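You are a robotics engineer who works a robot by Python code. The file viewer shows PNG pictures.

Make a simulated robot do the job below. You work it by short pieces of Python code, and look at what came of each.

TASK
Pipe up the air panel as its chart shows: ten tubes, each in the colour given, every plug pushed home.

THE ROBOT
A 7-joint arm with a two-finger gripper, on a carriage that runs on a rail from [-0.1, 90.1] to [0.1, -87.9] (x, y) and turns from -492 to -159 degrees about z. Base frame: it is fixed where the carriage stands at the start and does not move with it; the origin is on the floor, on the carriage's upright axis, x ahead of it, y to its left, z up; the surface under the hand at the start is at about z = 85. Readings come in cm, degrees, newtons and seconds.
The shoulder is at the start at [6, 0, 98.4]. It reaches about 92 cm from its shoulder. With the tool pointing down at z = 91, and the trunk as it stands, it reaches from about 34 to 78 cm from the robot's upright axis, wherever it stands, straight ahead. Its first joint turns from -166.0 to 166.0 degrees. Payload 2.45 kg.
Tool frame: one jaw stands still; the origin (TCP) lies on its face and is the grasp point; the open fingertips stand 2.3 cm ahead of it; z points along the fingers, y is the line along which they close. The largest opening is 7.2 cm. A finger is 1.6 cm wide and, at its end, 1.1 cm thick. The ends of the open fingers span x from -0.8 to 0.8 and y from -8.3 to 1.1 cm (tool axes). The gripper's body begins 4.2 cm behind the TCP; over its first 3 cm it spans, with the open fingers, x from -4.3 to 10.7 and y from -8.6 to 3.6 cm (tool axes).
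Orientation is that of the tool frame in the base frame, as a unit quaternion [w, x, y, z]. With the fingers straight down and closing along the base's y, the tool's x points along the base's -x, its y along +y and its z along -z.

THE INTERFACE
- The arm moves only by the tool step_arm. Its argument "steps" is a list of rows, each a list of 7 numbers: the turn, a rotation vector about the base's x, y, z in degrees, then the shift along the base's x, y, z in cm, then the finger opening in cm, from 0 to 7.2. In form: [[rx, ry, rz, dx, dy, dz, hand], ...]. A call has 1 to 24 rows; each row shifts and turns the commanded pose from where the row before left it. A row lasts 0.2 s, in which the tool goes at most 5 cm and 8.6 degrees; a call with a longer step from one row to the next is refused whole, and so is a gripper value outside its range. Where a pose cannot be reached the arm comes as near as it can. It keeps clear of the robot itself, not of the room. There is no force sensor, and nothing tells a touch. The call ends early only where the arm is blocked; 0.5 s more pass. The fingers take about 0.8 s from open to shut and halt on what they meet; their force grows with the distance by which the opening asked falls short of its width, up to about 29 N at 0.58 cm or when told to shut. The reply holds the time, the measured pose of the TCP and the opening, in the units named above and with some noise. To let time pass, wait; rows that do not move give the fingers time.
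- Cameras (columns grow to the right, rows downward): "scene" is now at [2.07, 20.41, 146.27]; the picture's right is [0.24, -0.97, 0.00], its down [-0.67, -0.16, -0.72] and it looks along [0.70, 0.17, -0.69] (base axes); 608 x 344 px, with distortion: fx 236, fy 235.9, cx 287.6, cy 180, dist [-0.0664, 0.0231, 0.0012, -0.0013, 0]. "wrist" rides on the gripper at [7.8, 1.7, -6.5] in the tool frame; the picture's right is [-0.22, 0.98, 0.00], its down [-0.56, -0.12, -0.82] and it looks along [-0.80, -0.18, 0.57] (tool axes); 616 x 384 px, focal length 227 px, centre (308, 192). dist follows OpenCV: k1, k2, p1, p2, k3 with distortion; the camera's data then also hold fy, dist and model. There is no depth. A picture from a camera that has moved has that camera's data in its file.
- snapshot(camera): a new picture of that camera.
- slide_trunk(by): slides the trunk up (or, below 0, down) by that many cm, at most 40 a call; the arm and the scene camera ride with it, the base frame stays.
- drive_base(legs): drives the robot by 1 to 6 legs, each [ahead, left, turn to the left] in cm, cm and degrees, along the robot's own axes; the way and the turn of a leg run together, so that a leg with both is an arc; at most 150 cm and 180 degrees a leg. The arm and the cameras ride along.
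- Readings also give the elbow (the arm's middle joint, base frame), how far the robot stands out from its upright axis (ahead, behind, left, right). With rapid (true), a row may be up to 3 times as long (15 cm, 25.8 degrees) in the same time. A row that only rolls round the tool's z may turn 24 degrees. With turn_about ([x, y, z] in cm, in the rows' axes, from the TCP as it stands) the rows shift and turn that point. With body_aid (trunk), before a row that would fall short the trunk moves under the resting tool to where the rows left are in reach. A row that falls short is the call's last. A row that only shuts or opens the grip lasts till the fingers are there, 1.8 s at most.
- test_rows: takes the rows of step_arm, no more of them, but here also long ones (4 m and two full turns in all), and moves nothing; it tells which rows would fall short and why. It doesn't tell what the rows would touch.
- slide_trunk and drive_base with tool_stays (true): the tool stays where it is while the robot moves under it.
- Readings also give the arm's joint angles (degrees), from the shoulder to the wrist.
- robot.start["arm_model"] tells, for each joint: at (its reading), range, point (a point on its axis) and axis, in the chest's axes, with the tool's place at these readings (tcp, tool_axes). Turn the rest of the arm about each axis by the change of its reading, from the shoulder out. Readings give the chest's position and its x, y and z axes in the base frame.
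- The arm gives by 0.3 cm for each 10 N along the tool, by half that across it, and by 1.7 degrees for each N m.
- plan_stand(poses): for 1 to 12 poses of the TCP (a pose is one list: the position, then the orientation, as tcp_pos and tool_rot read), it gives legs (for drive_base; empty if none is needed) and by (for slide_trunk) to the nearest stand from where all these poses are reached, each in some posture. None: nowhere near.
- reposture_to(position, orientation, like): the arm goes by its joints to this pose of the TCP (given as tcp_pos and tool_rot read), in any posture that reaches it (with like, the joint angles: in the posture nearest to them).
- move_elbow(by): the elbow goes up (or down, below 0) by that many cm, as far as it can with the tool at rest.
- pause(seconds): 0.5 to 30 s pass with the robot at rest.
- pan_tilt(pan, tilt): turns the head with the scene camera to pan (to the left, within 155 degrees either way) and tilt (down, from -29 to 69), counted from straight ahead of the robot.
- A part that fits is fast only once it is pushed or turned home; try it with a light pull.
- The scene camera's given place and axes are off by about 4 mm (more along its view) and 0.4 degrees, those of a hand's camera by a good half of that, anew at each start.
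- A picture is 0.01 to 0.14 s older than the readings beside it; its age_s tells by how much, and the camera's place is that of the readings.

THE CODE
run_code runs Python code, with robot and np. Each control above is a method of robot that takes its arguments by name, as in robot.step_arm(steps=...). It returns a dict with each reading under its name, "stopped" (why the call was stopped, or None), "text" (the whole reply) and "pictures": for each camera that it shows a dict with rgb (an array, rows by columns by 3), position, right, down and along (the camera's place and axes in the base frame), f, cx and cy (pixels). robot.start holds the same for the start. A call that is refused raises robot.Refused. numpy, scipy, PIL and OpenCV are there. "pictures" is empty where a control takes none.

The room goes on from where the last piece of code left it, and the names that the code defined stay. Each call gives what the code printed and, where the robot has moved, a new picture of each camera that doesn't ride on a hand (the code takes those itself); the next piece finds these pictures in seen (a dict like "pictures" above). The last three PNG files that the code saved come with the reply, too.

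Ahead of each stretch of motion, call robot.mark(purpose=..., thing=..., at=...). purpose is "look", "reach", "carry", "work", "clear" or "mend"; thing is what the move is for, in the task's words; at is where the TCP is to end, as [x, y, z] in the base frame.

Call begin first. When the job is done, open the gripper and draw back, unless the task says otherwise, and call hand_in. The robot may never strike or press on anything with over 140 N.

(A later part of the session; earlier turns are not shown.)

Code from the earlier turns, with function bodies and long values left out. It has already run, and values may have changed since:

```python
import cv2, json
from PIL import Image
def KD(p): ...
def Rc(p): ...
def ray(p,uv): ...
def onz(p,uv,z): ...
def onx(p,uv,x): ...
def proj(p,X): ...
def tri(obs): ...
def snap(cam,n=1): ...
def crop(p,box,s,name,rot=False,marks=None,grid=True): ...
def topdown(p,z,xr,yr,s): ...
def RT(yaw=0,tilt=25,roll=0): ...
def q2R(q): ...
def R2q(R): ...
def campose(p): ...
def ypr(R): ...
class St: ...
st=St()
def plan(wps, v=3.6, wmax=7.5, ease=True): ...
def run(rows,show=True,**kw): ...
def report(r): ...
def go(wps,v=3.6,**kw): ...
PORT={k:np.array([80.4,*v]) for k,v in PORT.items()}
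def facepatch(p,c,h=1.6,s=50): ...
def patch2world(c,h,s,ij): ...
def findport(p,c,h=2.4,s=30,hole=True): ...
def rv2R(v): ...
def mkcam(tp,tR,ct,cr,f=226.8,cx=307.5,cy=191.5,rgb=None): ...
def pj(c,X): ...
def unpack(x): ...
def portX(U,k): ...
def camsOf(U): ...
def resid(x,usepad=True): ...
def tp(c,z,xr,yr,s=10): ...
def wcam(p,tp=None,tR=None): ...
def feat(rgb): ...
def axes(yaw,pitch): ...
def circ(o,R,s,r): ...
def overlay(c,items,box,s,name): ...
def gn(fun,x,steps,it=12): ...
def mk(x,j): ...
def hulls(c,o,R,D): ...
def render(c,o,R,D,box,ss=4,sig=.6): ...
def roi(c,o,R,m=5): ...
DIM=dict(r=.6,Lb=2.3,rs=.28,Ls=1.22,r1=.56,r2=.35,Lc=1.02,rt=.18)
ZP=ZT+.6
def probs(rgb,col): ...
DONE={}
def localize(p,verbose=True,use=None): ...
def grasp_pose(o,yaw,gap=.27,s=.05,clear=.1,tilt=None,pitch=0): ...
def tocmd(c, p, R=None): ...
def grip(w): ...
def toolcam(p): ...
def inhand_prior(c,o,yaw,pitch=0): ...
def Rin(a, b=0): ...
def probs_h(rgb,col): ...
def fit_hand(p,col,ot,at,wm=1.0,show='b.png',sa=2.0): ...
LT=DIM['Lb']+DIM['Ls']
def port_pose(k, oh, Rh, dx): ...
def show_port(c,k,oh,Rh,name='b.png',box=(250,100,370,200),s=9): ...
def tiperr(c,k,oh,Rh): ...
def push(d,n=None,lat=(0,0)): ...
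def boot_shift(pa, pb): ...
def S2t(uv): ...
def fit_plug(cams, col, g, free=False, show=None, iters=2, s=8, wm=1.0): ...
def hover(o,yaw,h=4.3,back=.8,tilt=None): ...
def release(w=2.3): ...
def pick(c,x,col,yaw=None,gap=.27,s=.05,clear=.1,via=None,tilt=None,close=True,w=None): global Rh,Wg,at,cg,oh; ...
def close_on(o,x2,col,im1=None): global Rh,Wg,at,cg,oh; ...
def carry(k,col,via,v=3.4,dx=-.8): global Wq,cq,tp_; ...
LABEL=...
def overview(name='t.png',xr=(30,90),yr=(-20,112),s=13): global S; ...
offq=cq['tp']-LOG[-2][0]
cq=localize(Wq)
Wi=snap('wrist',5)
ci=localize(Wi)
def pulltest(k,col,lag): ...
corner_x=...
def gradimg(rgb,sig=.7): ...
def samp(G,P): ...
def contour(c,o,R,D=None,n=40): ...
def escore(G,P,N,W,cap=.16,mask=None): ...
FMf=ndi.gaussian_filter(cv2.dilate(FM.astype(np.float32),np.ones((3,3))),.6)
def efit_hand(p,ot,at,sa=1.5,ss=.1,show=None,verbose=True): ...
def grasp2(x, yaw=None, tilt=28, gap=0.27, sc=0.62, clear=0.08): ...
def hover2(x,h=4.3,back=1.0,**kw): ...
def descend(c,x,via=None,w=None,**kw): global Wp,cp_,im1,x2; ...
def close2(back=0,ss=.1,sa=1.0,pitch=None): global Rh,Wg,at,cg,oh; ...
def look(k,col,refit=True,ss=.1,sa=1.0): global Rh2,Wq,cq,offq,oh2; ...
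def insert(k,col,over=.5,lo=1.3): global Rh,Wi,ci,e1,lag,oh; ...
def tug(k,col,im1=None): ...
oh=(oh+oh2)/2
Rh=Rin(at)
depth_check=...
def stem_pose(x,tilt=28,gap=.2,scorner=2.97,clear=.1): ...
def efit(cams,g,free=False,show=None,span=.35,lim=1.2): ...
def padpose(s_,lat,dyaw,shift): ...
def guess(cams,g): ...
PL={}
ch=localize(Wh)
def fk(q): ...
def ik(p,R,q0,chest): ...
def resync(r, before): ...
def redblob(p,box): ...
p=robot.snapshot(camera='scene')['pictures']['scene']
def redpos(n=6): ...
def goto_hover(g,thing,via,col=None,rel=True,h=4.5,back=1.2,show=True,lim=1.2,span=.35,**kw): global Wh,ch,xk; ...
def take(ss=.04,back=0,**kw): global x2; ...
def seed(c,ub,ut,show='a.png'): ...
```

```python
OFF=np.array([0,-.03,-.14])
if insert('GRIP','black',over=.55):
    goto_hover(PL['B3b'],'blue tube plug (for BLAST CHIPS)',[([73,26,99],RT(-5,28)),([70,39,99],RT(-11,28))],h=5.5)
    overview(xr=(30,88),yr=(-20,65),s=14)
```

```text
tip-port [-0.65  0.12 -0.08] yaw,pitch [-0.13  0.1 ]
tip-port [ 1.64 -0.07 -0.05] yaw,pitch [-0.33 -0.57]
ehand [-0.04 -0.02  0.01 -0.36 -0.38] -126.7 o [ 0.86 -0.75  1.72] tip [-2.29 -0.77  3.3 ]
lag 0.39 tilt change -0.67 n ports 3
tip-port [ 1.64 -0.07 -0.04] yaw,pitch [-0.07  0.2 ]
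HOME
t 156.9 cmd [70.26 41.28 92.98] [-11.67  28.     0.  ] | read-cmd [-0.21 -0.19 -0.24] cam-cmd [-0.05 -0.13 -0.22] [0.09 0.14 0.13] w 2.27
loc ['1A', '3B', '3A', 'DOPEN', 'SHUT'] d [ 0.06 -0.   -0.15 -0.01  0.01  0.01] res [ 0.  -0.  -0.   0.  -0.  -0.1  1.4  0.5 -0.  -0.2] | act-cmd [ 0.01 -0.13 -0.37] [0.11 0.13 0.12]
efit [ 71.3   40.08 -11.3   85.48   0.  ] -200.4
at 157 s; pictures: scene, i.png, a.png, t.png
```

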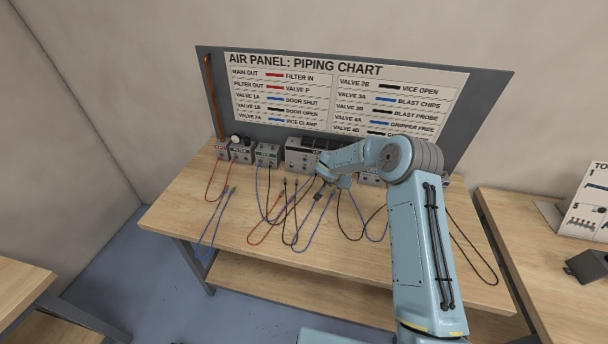

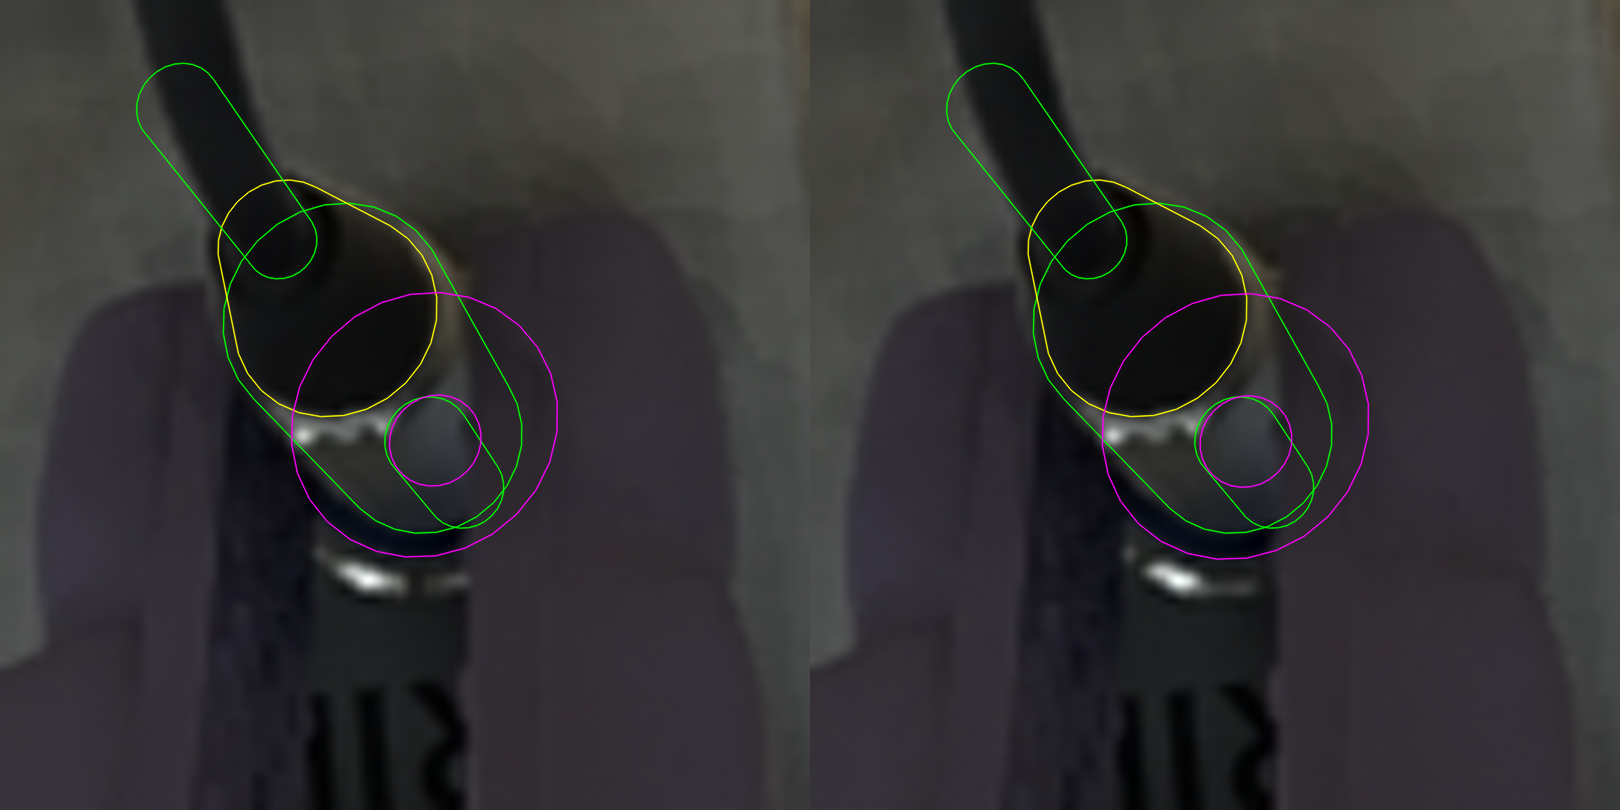

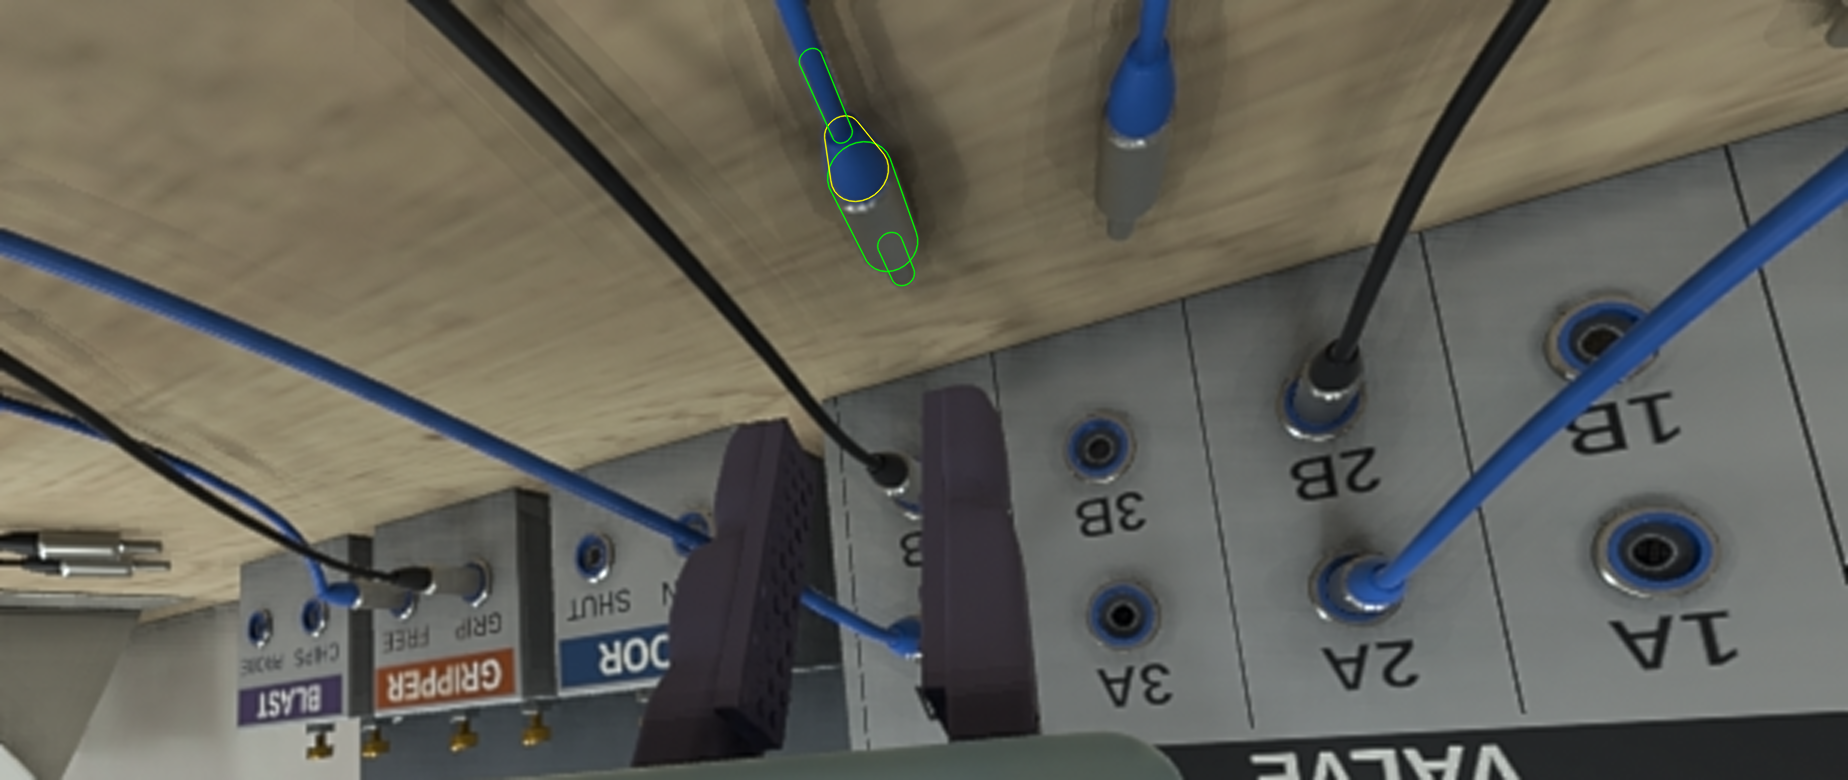

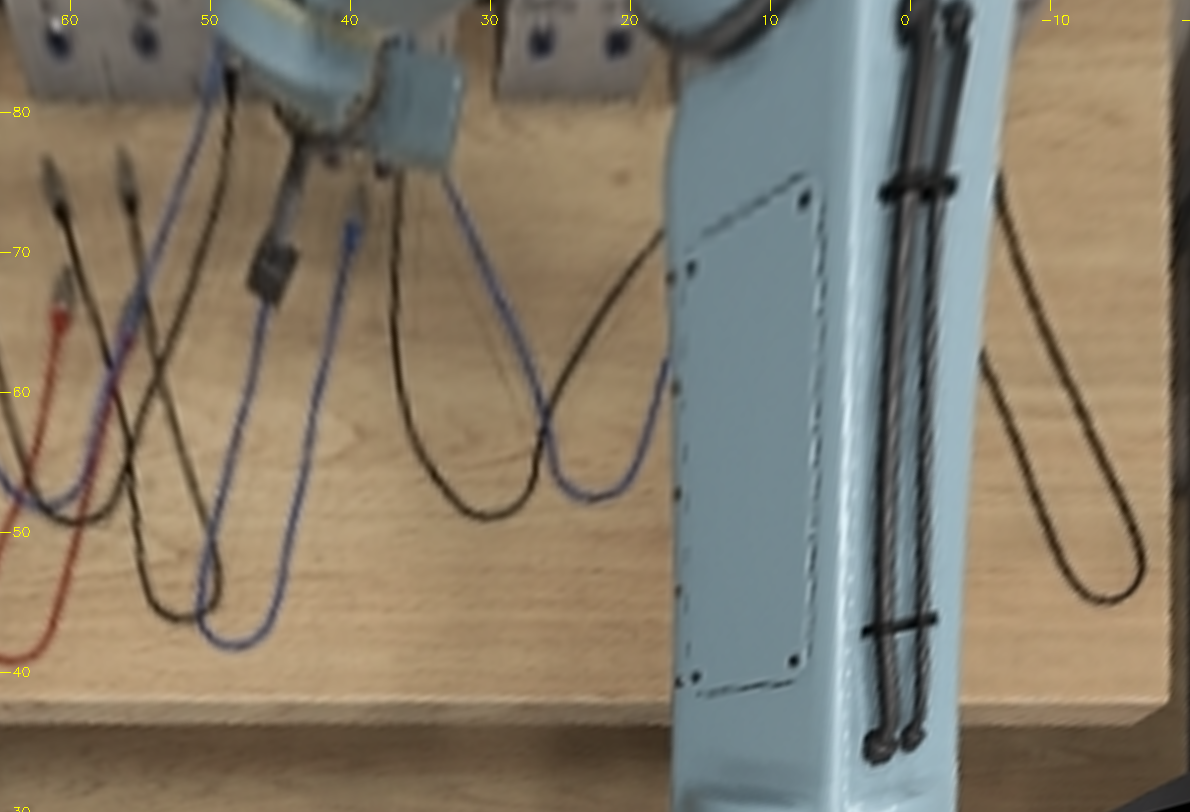

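```python
def insert(k,col,over=.6,lo=1.3):
    global oh,Rh,Wi,ci,lag,e1
    e=tiperr(cq,k,oh,Rh)
    if np.hypot(e[1],e[2])>.45: print('too far off'); return False
    home=cq['tp']+[1.5-e[0],-e[1],-e[2]]
    if k[0] in '1234P' and k!='PROBE': assert corner_x(home,cq['tR'])<80.9, corner_x(home,cq['tR'])
    robot.mark(purpose='work',thing=f'{col} tube plug into {LABEL[k]}',at=home.round(1).tolist())
    tot=1.5-e[0]+over; d0=max(.2,-e[0]-.35)
    n=int(np.ceil((tot-d0)/.5))
    run([[0,0,0,d0,-e[1],-e[2],st.w]]+[[0,0,0,(tot-d0)/n,0,0,st.w]]*n,show=False)
    for rep in range(2):
        Wi=snap('wrist',5); ci=localize(Wi,False); e1=tiperr(ci,k,oh,Rh)
        lag=(st.p+offq-ci['tp'])[0]; dt=(ypr(ci['tR'])-ypr(cq['tR']))[1]
        print('lag',round(lag,2),'tilt change',round(dt,2),'n ports',len(ci['ob']))
        if lag>.45 or rep: break
        run([[0,0,0,.62-lag,0,0,st.w]],show=False)
    o3,R3=efit_hand(Wi,oh,np.degrees(np.arctan2(Rh[2,0],-Rh[0,0])),sa=1,ss=.3)
    im1=show_port(ci,k,oh,Rh,None,box=(255,105,345,195),s=6)
    if not(lo<e1[0]<1.85 and lag>.4 and dt<0):
        Image.fromarray(im1).save('i.png'); print('CHECK'); return False
    return tug(k,col,im1)
def tug(k,col,im1=None):
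    run([[0,0,0,-(lag+.25)/2,0,0,st.w]]*2,show=False)
    W_=snap('wrist',5); c_=localize(W_,False); e2=tiperr(c_,k,oh,Rh)
    im2=show_port(c_,k,oh,Rh,None,box=(255,105,345,195),s=6)
    Image.fromarray(im2 if im1 is None else np.hstack([im1,im2])).save('i.png')
    ok=e2[0]>e1[0]-.1
    if ok: DONE[k]=col
    print('HOME' if ok else 'CAME BACK'); return ok
OFF=np.array([0,-.05,-.14])
if take():
    carry('CHIPS','blue',[(st.p+[-.5,0.2,3],None),([67.5,40,98],RT(-10,28)),([65,28,101],RT(-8,28)),([66,12,98],RT(-5,28)),([70,4.5,93.5],RT(0,28))],v=3.2)
    overview(xr=(30,88),yr=(-20,65),s=14)
```

```text
grasp [71.44 40.99 87.34] body corner x 73.81
efit [ 71.31  40.06 -11.03  85.45   0.95] -364.5
before closing: plug in tool [ 0.94 -1.14  1.99] finger corner over table 0.38
t 159.0 cmd [71.42 41.12 87.71] [-11.41  27.87  -0.12] | read-cmd [-0.14 -0.06  0.1 ] cam-cmd [-0.07  0.05 -0.08] [-0.13 -0.23  0.16] w 1.11
ehand [-0.01 -0.   -0.03 -0.54 -0.22] -151.2 o [ 0.97 -0.7   1.99] tip [-2.16 -0.72  3.6 ]
t 163.3 cmd [76.52  3.01 91.22] [ 0.22 27.12 -0.  ] | read-cmd [-0.12 -0.2  -0.  ] cam-cmd [-0.11 -0.16 -0.03] [-0.08  0.13  0.01] w 1.11
loc ['PROBE'] d [-0.03 -0.04 -0.04  0.    0.   -0.01] res [-0. -0.] | act-cmd [-0.16 -0.19 -0.07] [-0.06  0.13 -0.01]
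ehand [-0.07  0.01  0.03 -1.42 -0.23] -144.2 o [ 1.02 -0.7   1.93] tip [-2.15 -0.71  3.46]
tip-port [-1.02 -0.14  0.2 ] yaw,pitch [-0.08  1.56]
at 164 s; pictures: scene, g.png, b.png, t.png
```

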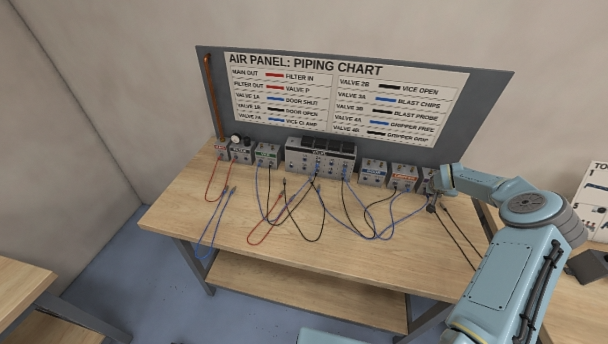

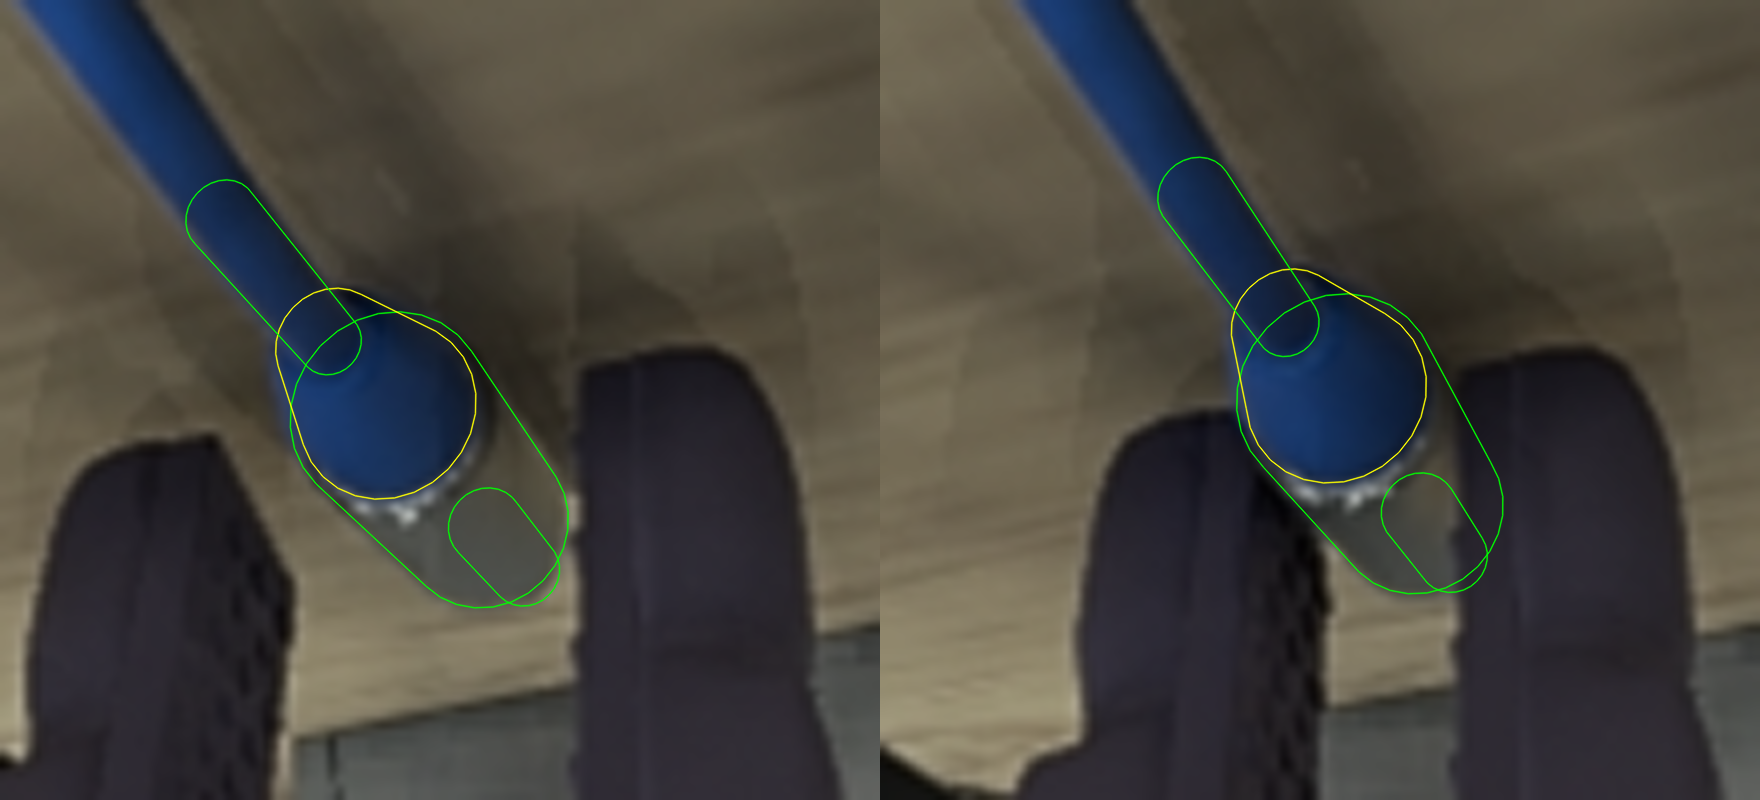

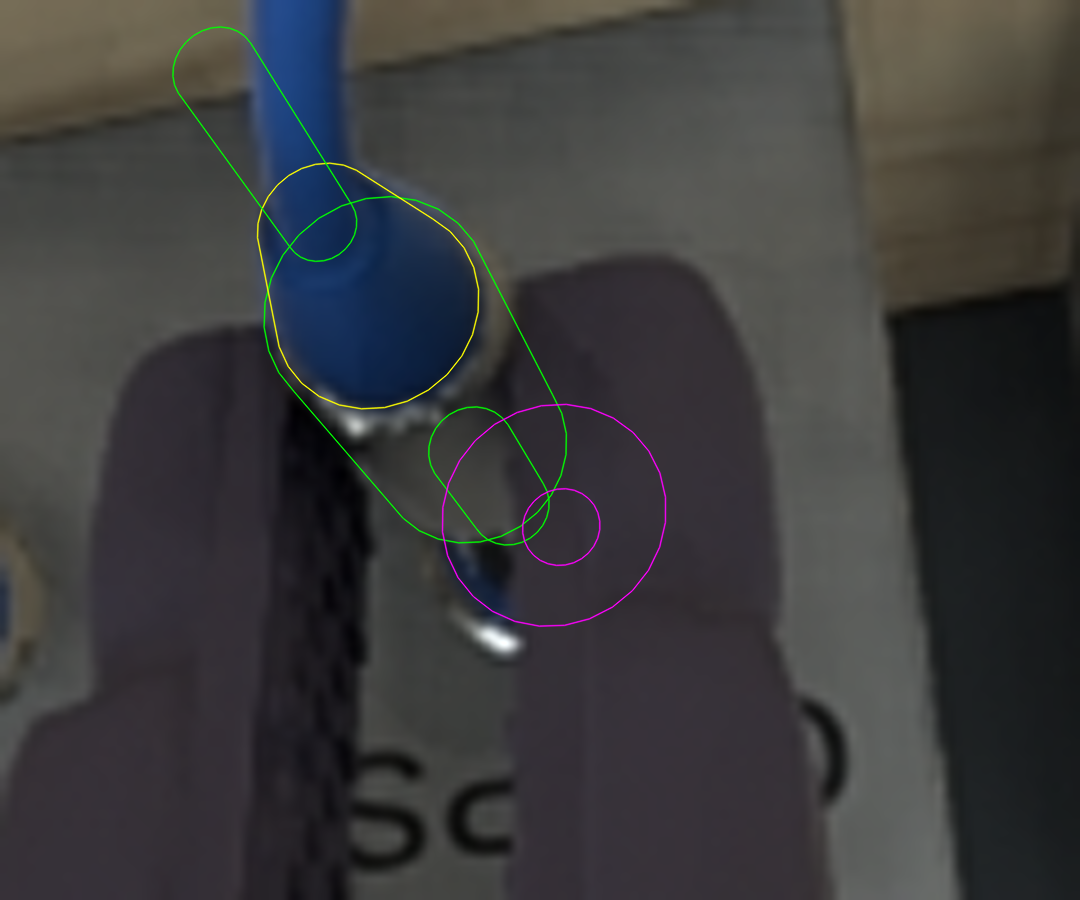

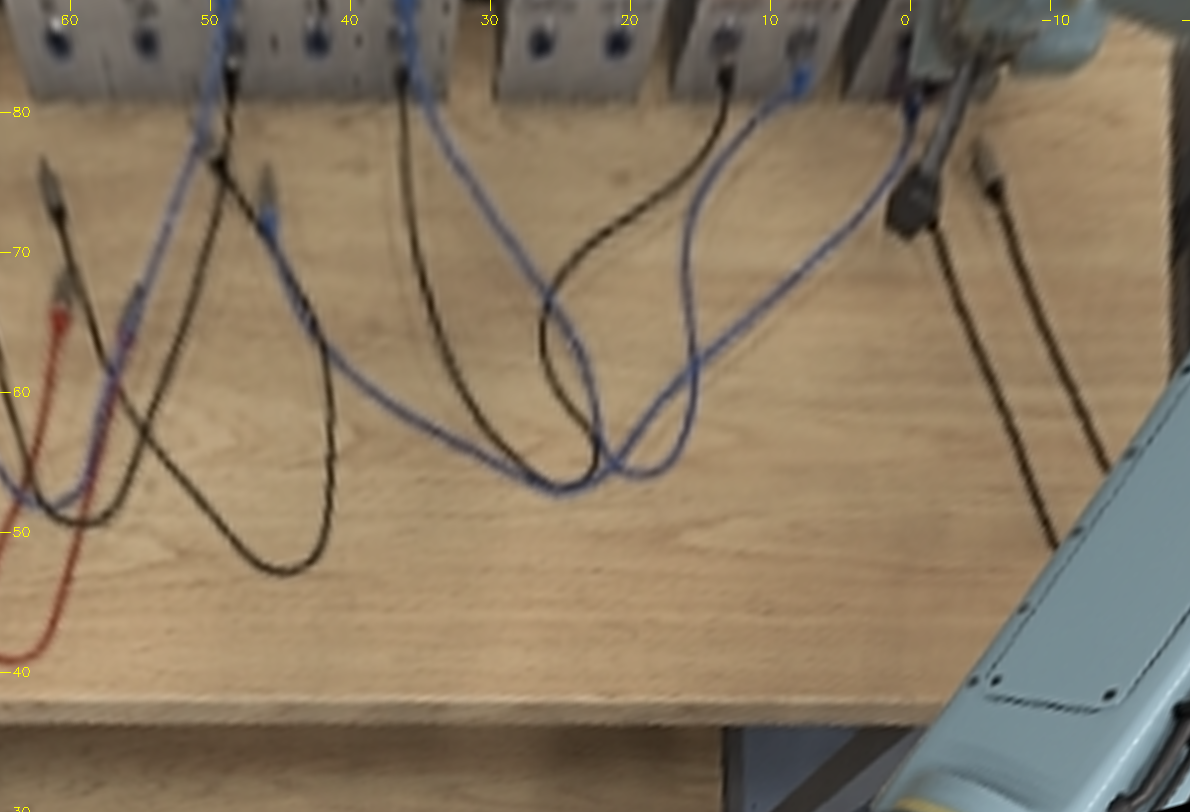

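```python
r=insert('CHIPS','blue')
print(r, st.p, st.w)
```

```text
tip-port [-0.95 -0.15  0.08] yaw,pitch [-0.06  0.13]
tip-port [ 1.79 -0.05 -0.06] yaw,pitch [-0.32 -0.35]
lag 0.29 tilt change -0.49 n ports 1
tip-port [ 1.81 -0.07 -0.08] yaw,pitch [-0.24 -0.65]
lag 0.59 tilt change -0.78 n ports 1
ehand [-0.88  0.02  0.02 -2.14 -0.48] -188.2 o [ 1.75 -0.68  1.57] tip [-1.44 -0.71  3.06]
tip-port [ 1.71  0.   -0.03] yaw,pitch [-0.31  0.12]
HOME
True [79.06  3.15 91.14] 0.0
at 167 s; pictures: scene, i.png
```

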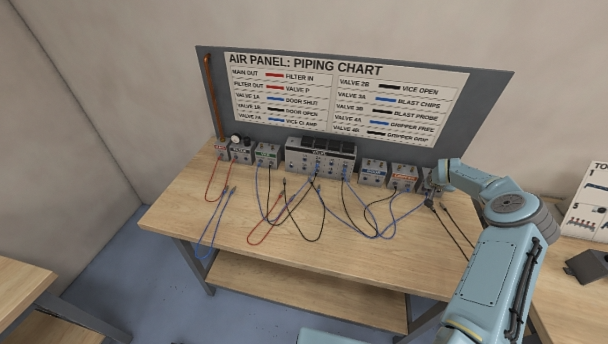

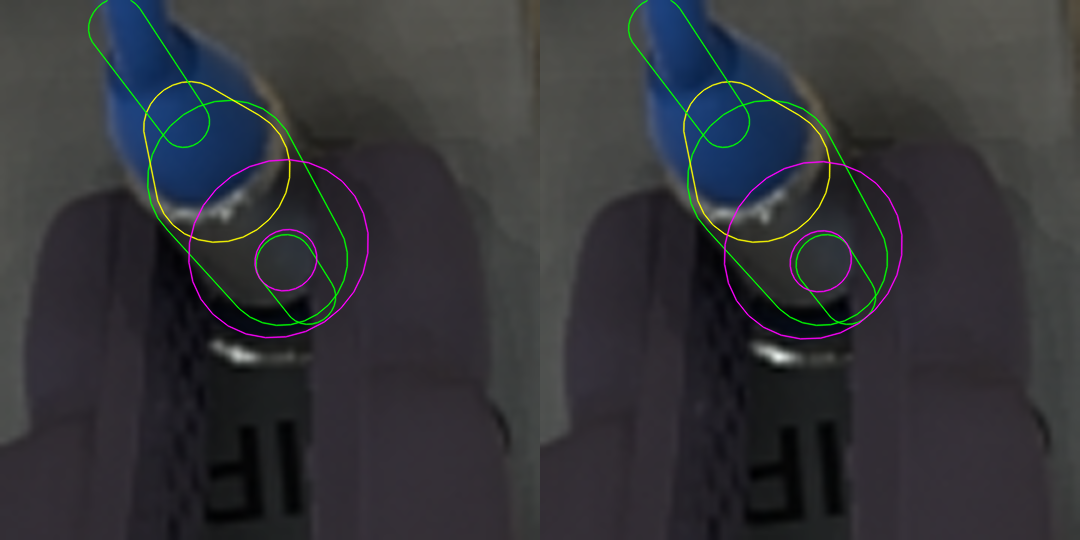

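```python
import inspect
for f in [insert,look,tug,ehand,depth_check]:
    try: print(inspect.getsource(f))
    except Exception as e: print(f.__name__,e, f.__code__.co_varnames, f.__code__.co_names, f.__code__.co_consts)
p=snap('wrist',3)
print(p.keys())
from PIL import Image
Image.fromarray(np.asarray(p['rgb']).astype(np.uint8)).resize((1232,768),Image.BICUBIC).save('w.png')
print(oh, Rh)
```

```text
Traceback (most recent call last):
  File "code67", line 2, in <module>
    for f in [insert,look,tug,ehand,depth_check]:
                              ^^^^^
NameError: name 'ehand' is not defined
at 167 s; pictures: none, as the robot has not moved
```

```python
import inspect, types
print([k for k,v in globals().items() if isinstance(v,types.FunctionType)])
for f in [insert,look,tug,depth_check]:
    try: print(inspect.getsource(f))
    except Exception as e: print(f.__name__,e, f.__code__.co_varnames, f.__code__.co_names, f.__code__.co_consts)
p=snap('wrist',3)
print(p.keys())
from PIL import Image
Image.fromarray(np.asarray(p['rgb']).astype(np.uint8)).resize((1232,768),Image.BICUBIC).save('w.png')
print(oh)
```

```text
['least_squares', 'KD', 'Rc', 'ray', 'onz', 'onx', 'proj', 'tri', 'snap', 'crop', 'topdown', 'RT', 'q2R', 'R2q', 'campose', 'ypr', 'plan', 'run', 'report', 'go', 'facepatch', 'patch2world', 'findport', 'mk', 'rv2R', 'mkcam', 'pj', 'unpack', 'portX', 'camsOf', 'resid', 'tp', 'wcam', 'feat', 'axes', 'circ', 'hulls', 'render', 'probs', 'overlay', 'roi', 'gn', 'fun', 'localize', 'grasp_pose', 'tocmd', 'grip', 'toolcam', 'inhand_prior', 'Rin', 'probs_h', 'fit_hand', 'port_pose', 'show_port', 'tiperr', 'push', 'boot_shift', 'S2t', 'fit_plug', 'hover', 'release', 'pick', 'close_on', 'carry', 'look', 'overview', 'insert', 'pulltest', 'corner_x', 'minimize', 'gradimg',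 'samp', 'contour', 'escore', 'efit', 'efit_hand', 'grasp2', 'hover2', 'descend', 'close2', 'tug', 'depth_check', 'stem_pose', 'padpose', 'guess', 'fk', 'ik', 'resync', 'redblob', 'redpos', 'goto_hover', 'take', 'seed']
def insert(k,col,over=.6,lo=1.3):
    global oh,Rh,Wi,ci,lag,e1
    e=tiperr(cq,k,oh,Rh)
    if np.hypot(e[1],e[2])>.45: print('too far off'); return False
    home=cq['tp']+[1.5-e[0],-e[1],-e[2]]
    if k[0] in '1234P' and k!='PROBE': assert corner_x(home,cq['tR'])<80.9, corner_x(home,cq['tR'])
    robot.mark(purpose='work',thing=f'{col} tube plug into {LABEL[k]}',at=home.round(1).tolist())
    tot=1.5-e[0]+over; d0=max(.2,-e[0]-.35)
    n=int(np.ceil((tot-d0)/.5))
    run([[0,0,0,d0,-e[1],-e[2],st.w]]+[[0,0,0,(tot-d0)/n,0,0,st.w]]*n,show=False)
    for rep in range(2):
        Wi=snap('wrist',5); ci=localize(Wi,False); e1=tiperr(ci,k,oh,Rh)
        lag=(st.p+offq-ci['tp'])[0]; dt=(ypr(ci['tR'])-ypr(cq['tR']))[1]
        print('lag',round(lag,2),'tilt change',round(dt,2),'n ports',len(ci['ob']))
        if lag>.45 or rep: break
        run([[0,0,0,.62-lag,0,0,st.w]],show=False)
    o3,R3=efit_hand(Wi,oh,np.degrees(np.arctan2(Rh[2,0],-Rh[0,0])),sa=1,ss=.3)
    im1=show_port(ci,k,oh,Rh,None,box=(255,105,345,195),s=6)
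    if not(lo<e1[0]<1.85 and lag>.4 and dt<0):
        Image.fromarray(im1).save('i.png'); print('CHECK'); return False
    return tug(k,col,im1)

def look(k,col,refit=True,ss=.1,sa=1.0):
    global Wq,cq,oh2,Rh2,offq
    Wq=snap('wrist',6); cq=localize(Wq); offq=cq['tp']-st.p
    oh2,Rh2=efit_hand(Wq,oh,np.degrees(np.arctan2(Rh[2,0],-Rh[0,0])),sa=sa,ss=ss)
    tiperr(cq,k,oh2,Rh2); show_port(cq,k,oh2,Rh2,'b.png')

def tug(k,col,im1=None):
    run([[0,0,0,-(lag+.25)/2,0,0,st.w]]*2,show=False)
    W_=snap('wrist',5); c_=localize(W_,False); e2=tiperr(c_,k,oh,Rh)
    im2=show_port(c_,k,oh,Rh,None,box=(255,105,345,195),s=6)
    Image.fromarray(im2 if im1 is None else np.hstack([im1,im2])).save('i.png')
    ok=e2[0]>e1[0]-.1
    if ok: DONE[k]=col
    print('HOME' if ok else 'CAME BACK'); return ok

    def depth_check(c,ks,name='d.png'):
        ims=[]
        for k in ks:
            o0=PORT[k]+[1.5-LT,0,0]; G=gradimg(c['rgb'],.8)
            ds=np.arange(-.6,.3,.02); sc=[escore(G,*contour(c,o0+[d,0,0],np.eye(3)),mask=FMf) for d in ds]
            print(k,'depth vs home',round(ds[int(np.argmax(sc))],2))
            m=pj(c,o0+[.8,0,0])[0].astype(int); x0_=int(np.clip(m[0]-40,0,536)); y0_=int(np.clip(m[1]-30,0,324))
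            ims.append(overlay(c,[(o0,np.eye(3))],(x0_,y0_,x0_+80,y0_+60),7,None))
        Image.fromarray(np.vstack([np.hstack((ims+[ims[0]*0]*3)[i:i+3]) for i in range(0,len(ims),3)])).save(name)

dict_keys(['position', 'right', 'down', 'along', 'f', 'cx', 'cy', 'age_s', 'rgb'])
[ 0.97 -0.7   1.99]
at 167 s; pictures: w.png
```

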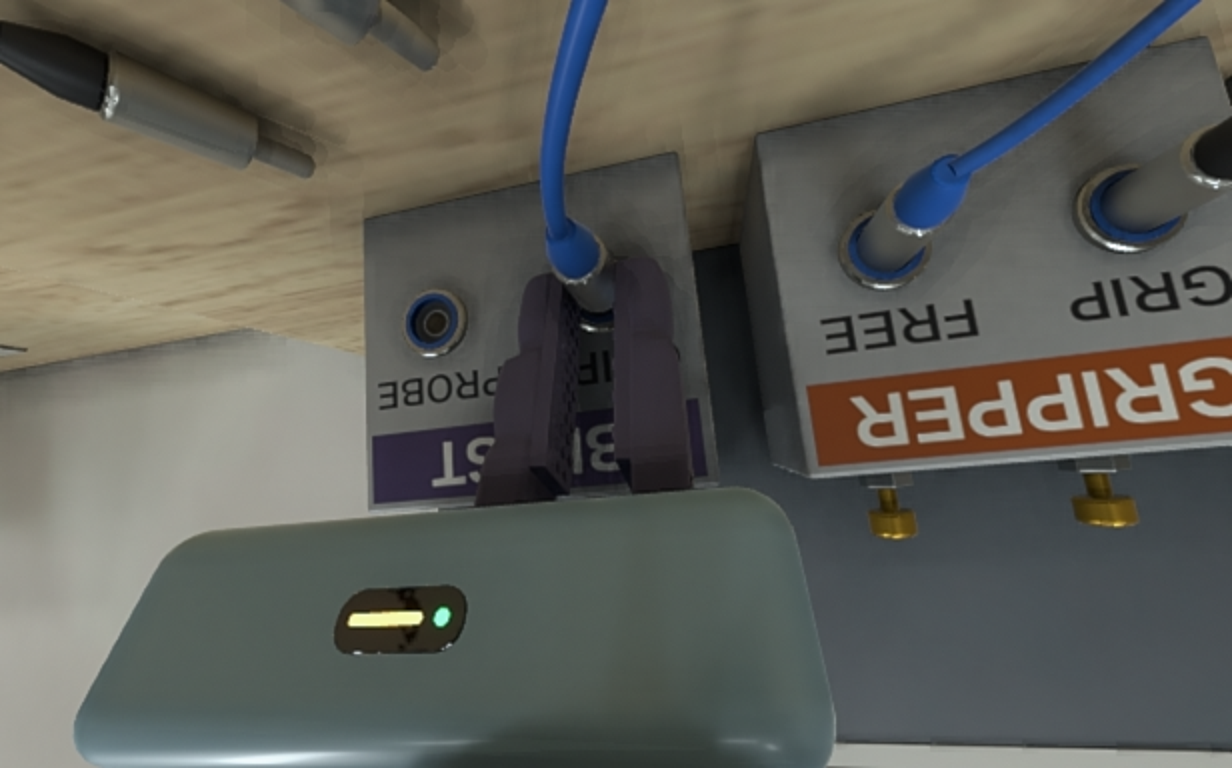

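```python
W_=snap('wrist',6); c_=localize(W_)
depth_check(c_,['CHIPS','FREE','GRIP'])
o3,R3=efit_hand(W_,oh+np.array([.78,0,-.42]),np.degrees(np.arctan2(Rh[2,0],-Rh[0,0])),sa=1,ss=.5)
tiperr(c_,'CHIPS',o3,R3)
show_port(c_,'CHIPS',o3,R3,'b.png')
```

```text
loc ['PROBE'] d [-0.09 -0.14 -0.06  0.    0.   -0.01] res [-0. -0.] | act-cmd [-0.03 -0.17 -0.09] [-0.31  0.12 -0.17]
CHIPS depth vs home -0.6
FREE depth vs home -0.08
GRIP depth vs home 0.06
ehand [-0.06  0.04  0.02 -2.14 -0.39] -191.7 o [ 1.8  -0.66  1.52] tip [-1.39 -0.69  3.01]
tip-port [0.76 0.03 0.15] yaw,pitch [-0.47  2.26]
at 167 s; pictures: d.png, b.png
```

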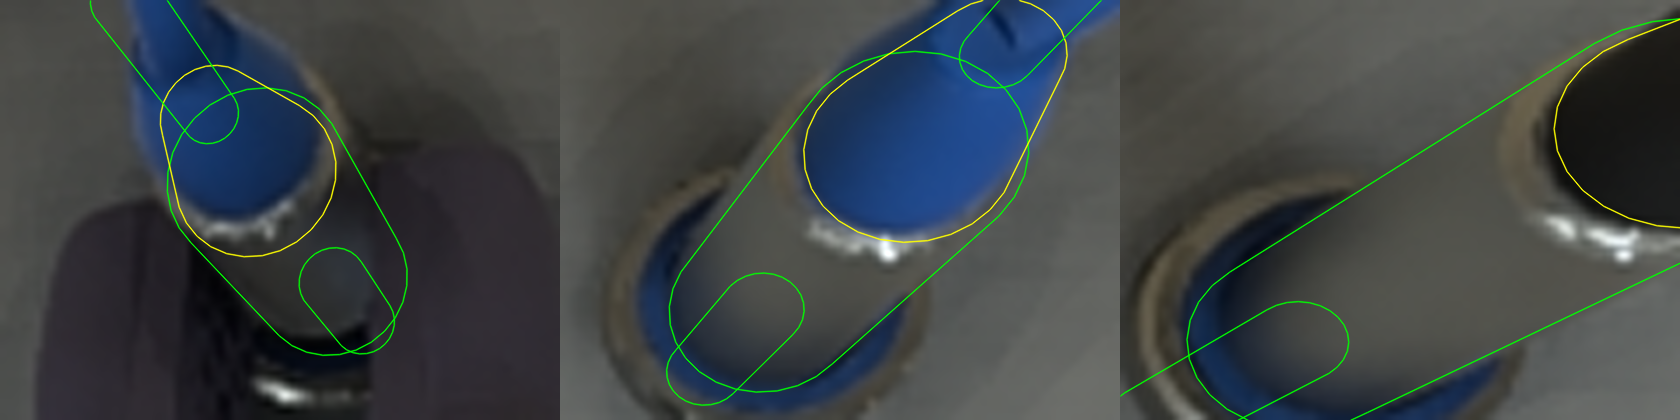

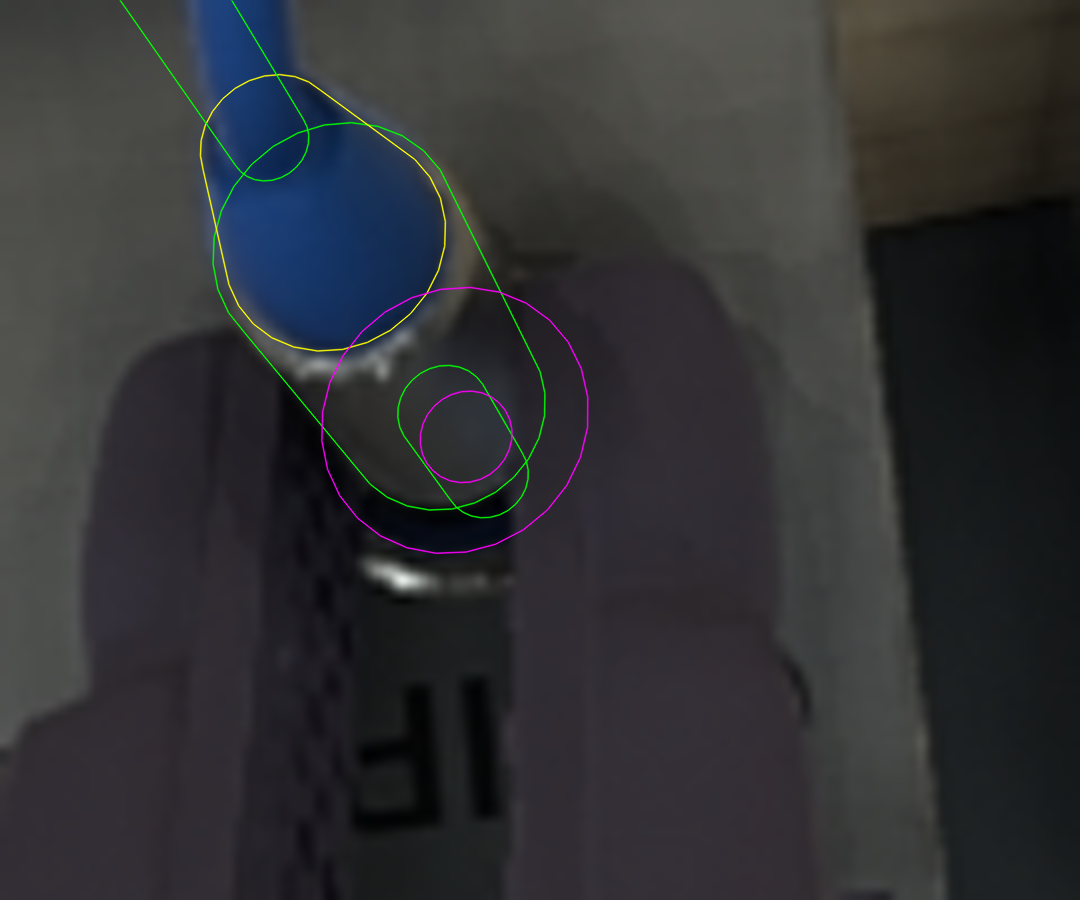

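```python
DONE.pop('CHIPS',None)
ims=[]
for k in ['PROBE','CHIPS','FREE']:
    m=pj(c_,PORT[k])[0].astype(int); box=(m[0]-30,m[1]-35,m[0]+30,m[1]+25); s=9
    im=overlay(c_,[],box,s,None)
    for dx,rr in((0,.85),(.25,.85)):
        q=((pj(c_,circ(PORT[k],np.eye(3),dx,rr))-[box[0],box[1]]+.5)*s-.5)*16
        cv2.polylines(im,[q.round().astype(np.int32)],True,(255,0,255),1,cv2.LINE_AA,4)
    ims.append(im)
Image.fromarray(np.hstack(ims)).save('d.png')
print(PORT['CHIPS'],PORT['PROBE'],PORT['FREE'],LT,DIM)
print(c_['tp'],ypr(c_['tR']),st.p,ypr(st.R))
o=c_['tp']+c_['tR']@o3; print('plug o',o)
x=np.array([o[0],PORT['CHIPS'][1],0,PORT['CHIPS'][2],0]); print(grasp2(x))
print('fingertip corner',c_['tp']+c_['tR']@[-.8,0,2.3],c_['tp']+c_['tR']@[.8,0,2.3])
```

```text
[80.88  2.26 88.86] [80.89 -3.   88.86] [80.88  9.63 88.86] 3.5199999999999996 {'r': 0.62, 'Lb': 2.3, 'rs': 0.28, 'Ls': 1.22, 'r1': 0.56, 'r2': 0.32, 'Lc': 1.0, 'rt': 0.18}
[79.03  2.98 91.05] [-0.09 27.24 -0.17] [79.06  3.15 91.14] [ 0.22 27.12 -0.  ]
plug o [78.13  2.31 88.87]
(array([78.08,  3.18, 90.73]), array([[-0.88,  0.  ,  0.47],
       [ 0.  ,  1.  ,  0.  ],
       [-0.47,  0.  , -0.88]]))
fingertip corner [80.79  2.98 89.37] [79.37  2.98 88.64]
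at 167 s; pictures: d.png
```

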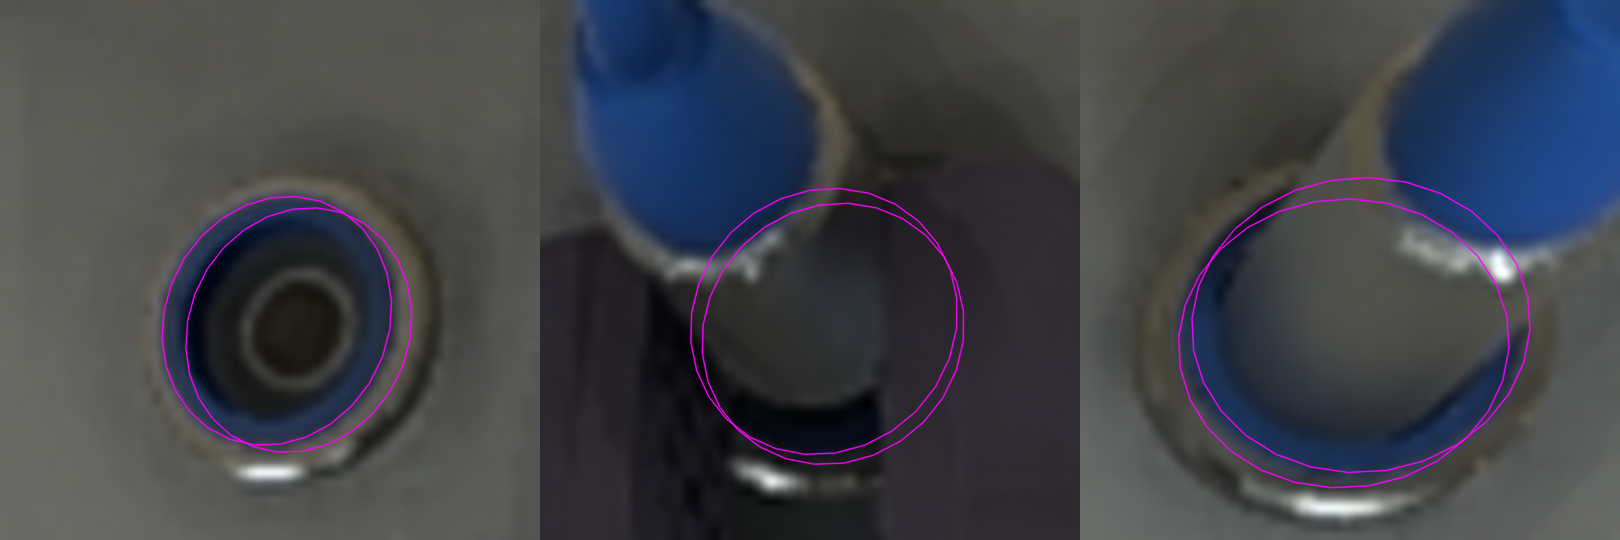

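```python
robot.mark(purpose='mend',thing='blue tube plug half in BLAST CHIPS: grip anew',at=[78.1,3.0,90.7])
run([[0,0,0,0,0,0,1.9]],show=False)
run([[0,0,0,0,.15,0,1.9],[0,0,0,-.95,0,-.38,1.9]],show=False)
W_=snap('wrist',6); c_=localize(W_)
oo=np.array([78.13,2.26,88.86])
G=gradimg(c_['rgb'],.8)
ds=np.arange(-.6,.6,.02); sc=[escore(G,*contour(c_,oo+[d,0,0],np.eye(3)),mask=FMf) for d in ds]
d=ds[int(np.argmax(sc))]; print(d)
overlay(c_,[(oo+[d,0,0],np.eye(3))],(235,85,345,195),8,'g.png')
print(c_['tR'].T@(oo+[d,0,0]-c_['tp']))
```

```text
loc ['PROBE'] d [ 0.03  0.03  0.05 -0.   -0.    0.  ] res [0. 0.] | act-cmd [-0.15 -0.09 -0.11] [-0.13  0.27 -0.09]
-0.03999999999999948
[ 0.71 -0.95  1.66]
at 169 s; pictures: scene, g.png
```

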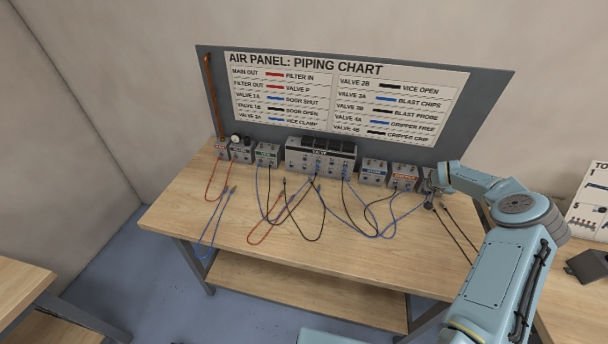

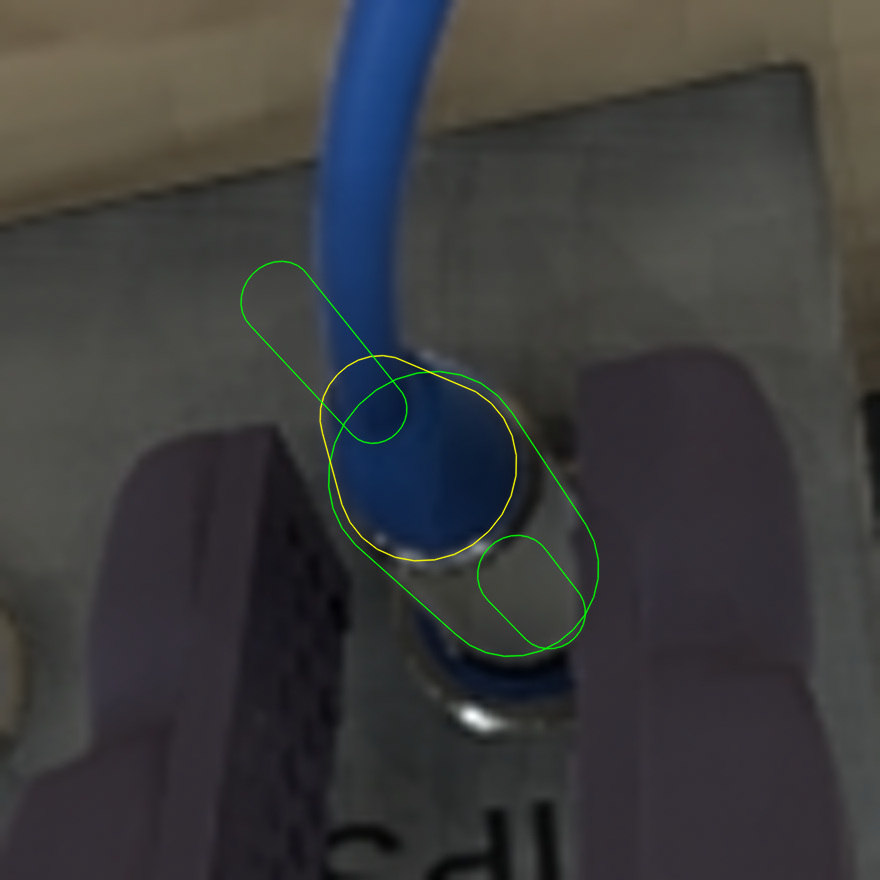

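```python
r=run([[0,0,0,0,-.2,0,0],[0,0,0,0,0,0,0]])
Wq=snap('wrist',6); cq=localize(Wq); offq=cq['tp']-st.p
ot=cq['tR'].T@(np.array([78.1,2.26,88.86])-cq['tp']); ot[1]=-.7
Rw=cq['tR'].T; at=np.degrees(np.arctan2(Rw[2,0],-Rw[0,0]))
oh,Rh=efit_hand(Wq,ot,at,sa=.6,ss=.2)
tiperr(cq,'CHIPS',oh,Rh); _=show_port(cq,'CHIPS',oh,Rh,'b.png')
```

```text
t 169.0 cmd [78.11  3.1  90.76] [ 0.22 27.12 -0.  ] | read-cmd [-0.17 -0.04 -0.07] cam-cmd [-0.03 -0.08 -0.11] [-0.24  0.38 -0.13] w 1.19
loc ['PROBE'] d [-0.04 -0.07 -0.02  0.    0.   -0.01] res [-0. -0.] | act-cmd [-0.08 -0.15 -0.14] [-0.25  0.38 -0.12]
ehand [-0.03  0.01 -0.03 -1.46 -0.48] -127.7 o [ 0.79 -0.69  1.61] tip [-2.37 -0.72  3.15]
tip-port [ 0.71 -0.03  0.06] yaw,pitch [-0.5   1.46]
at 169 s; pictures: scene, b.png
```

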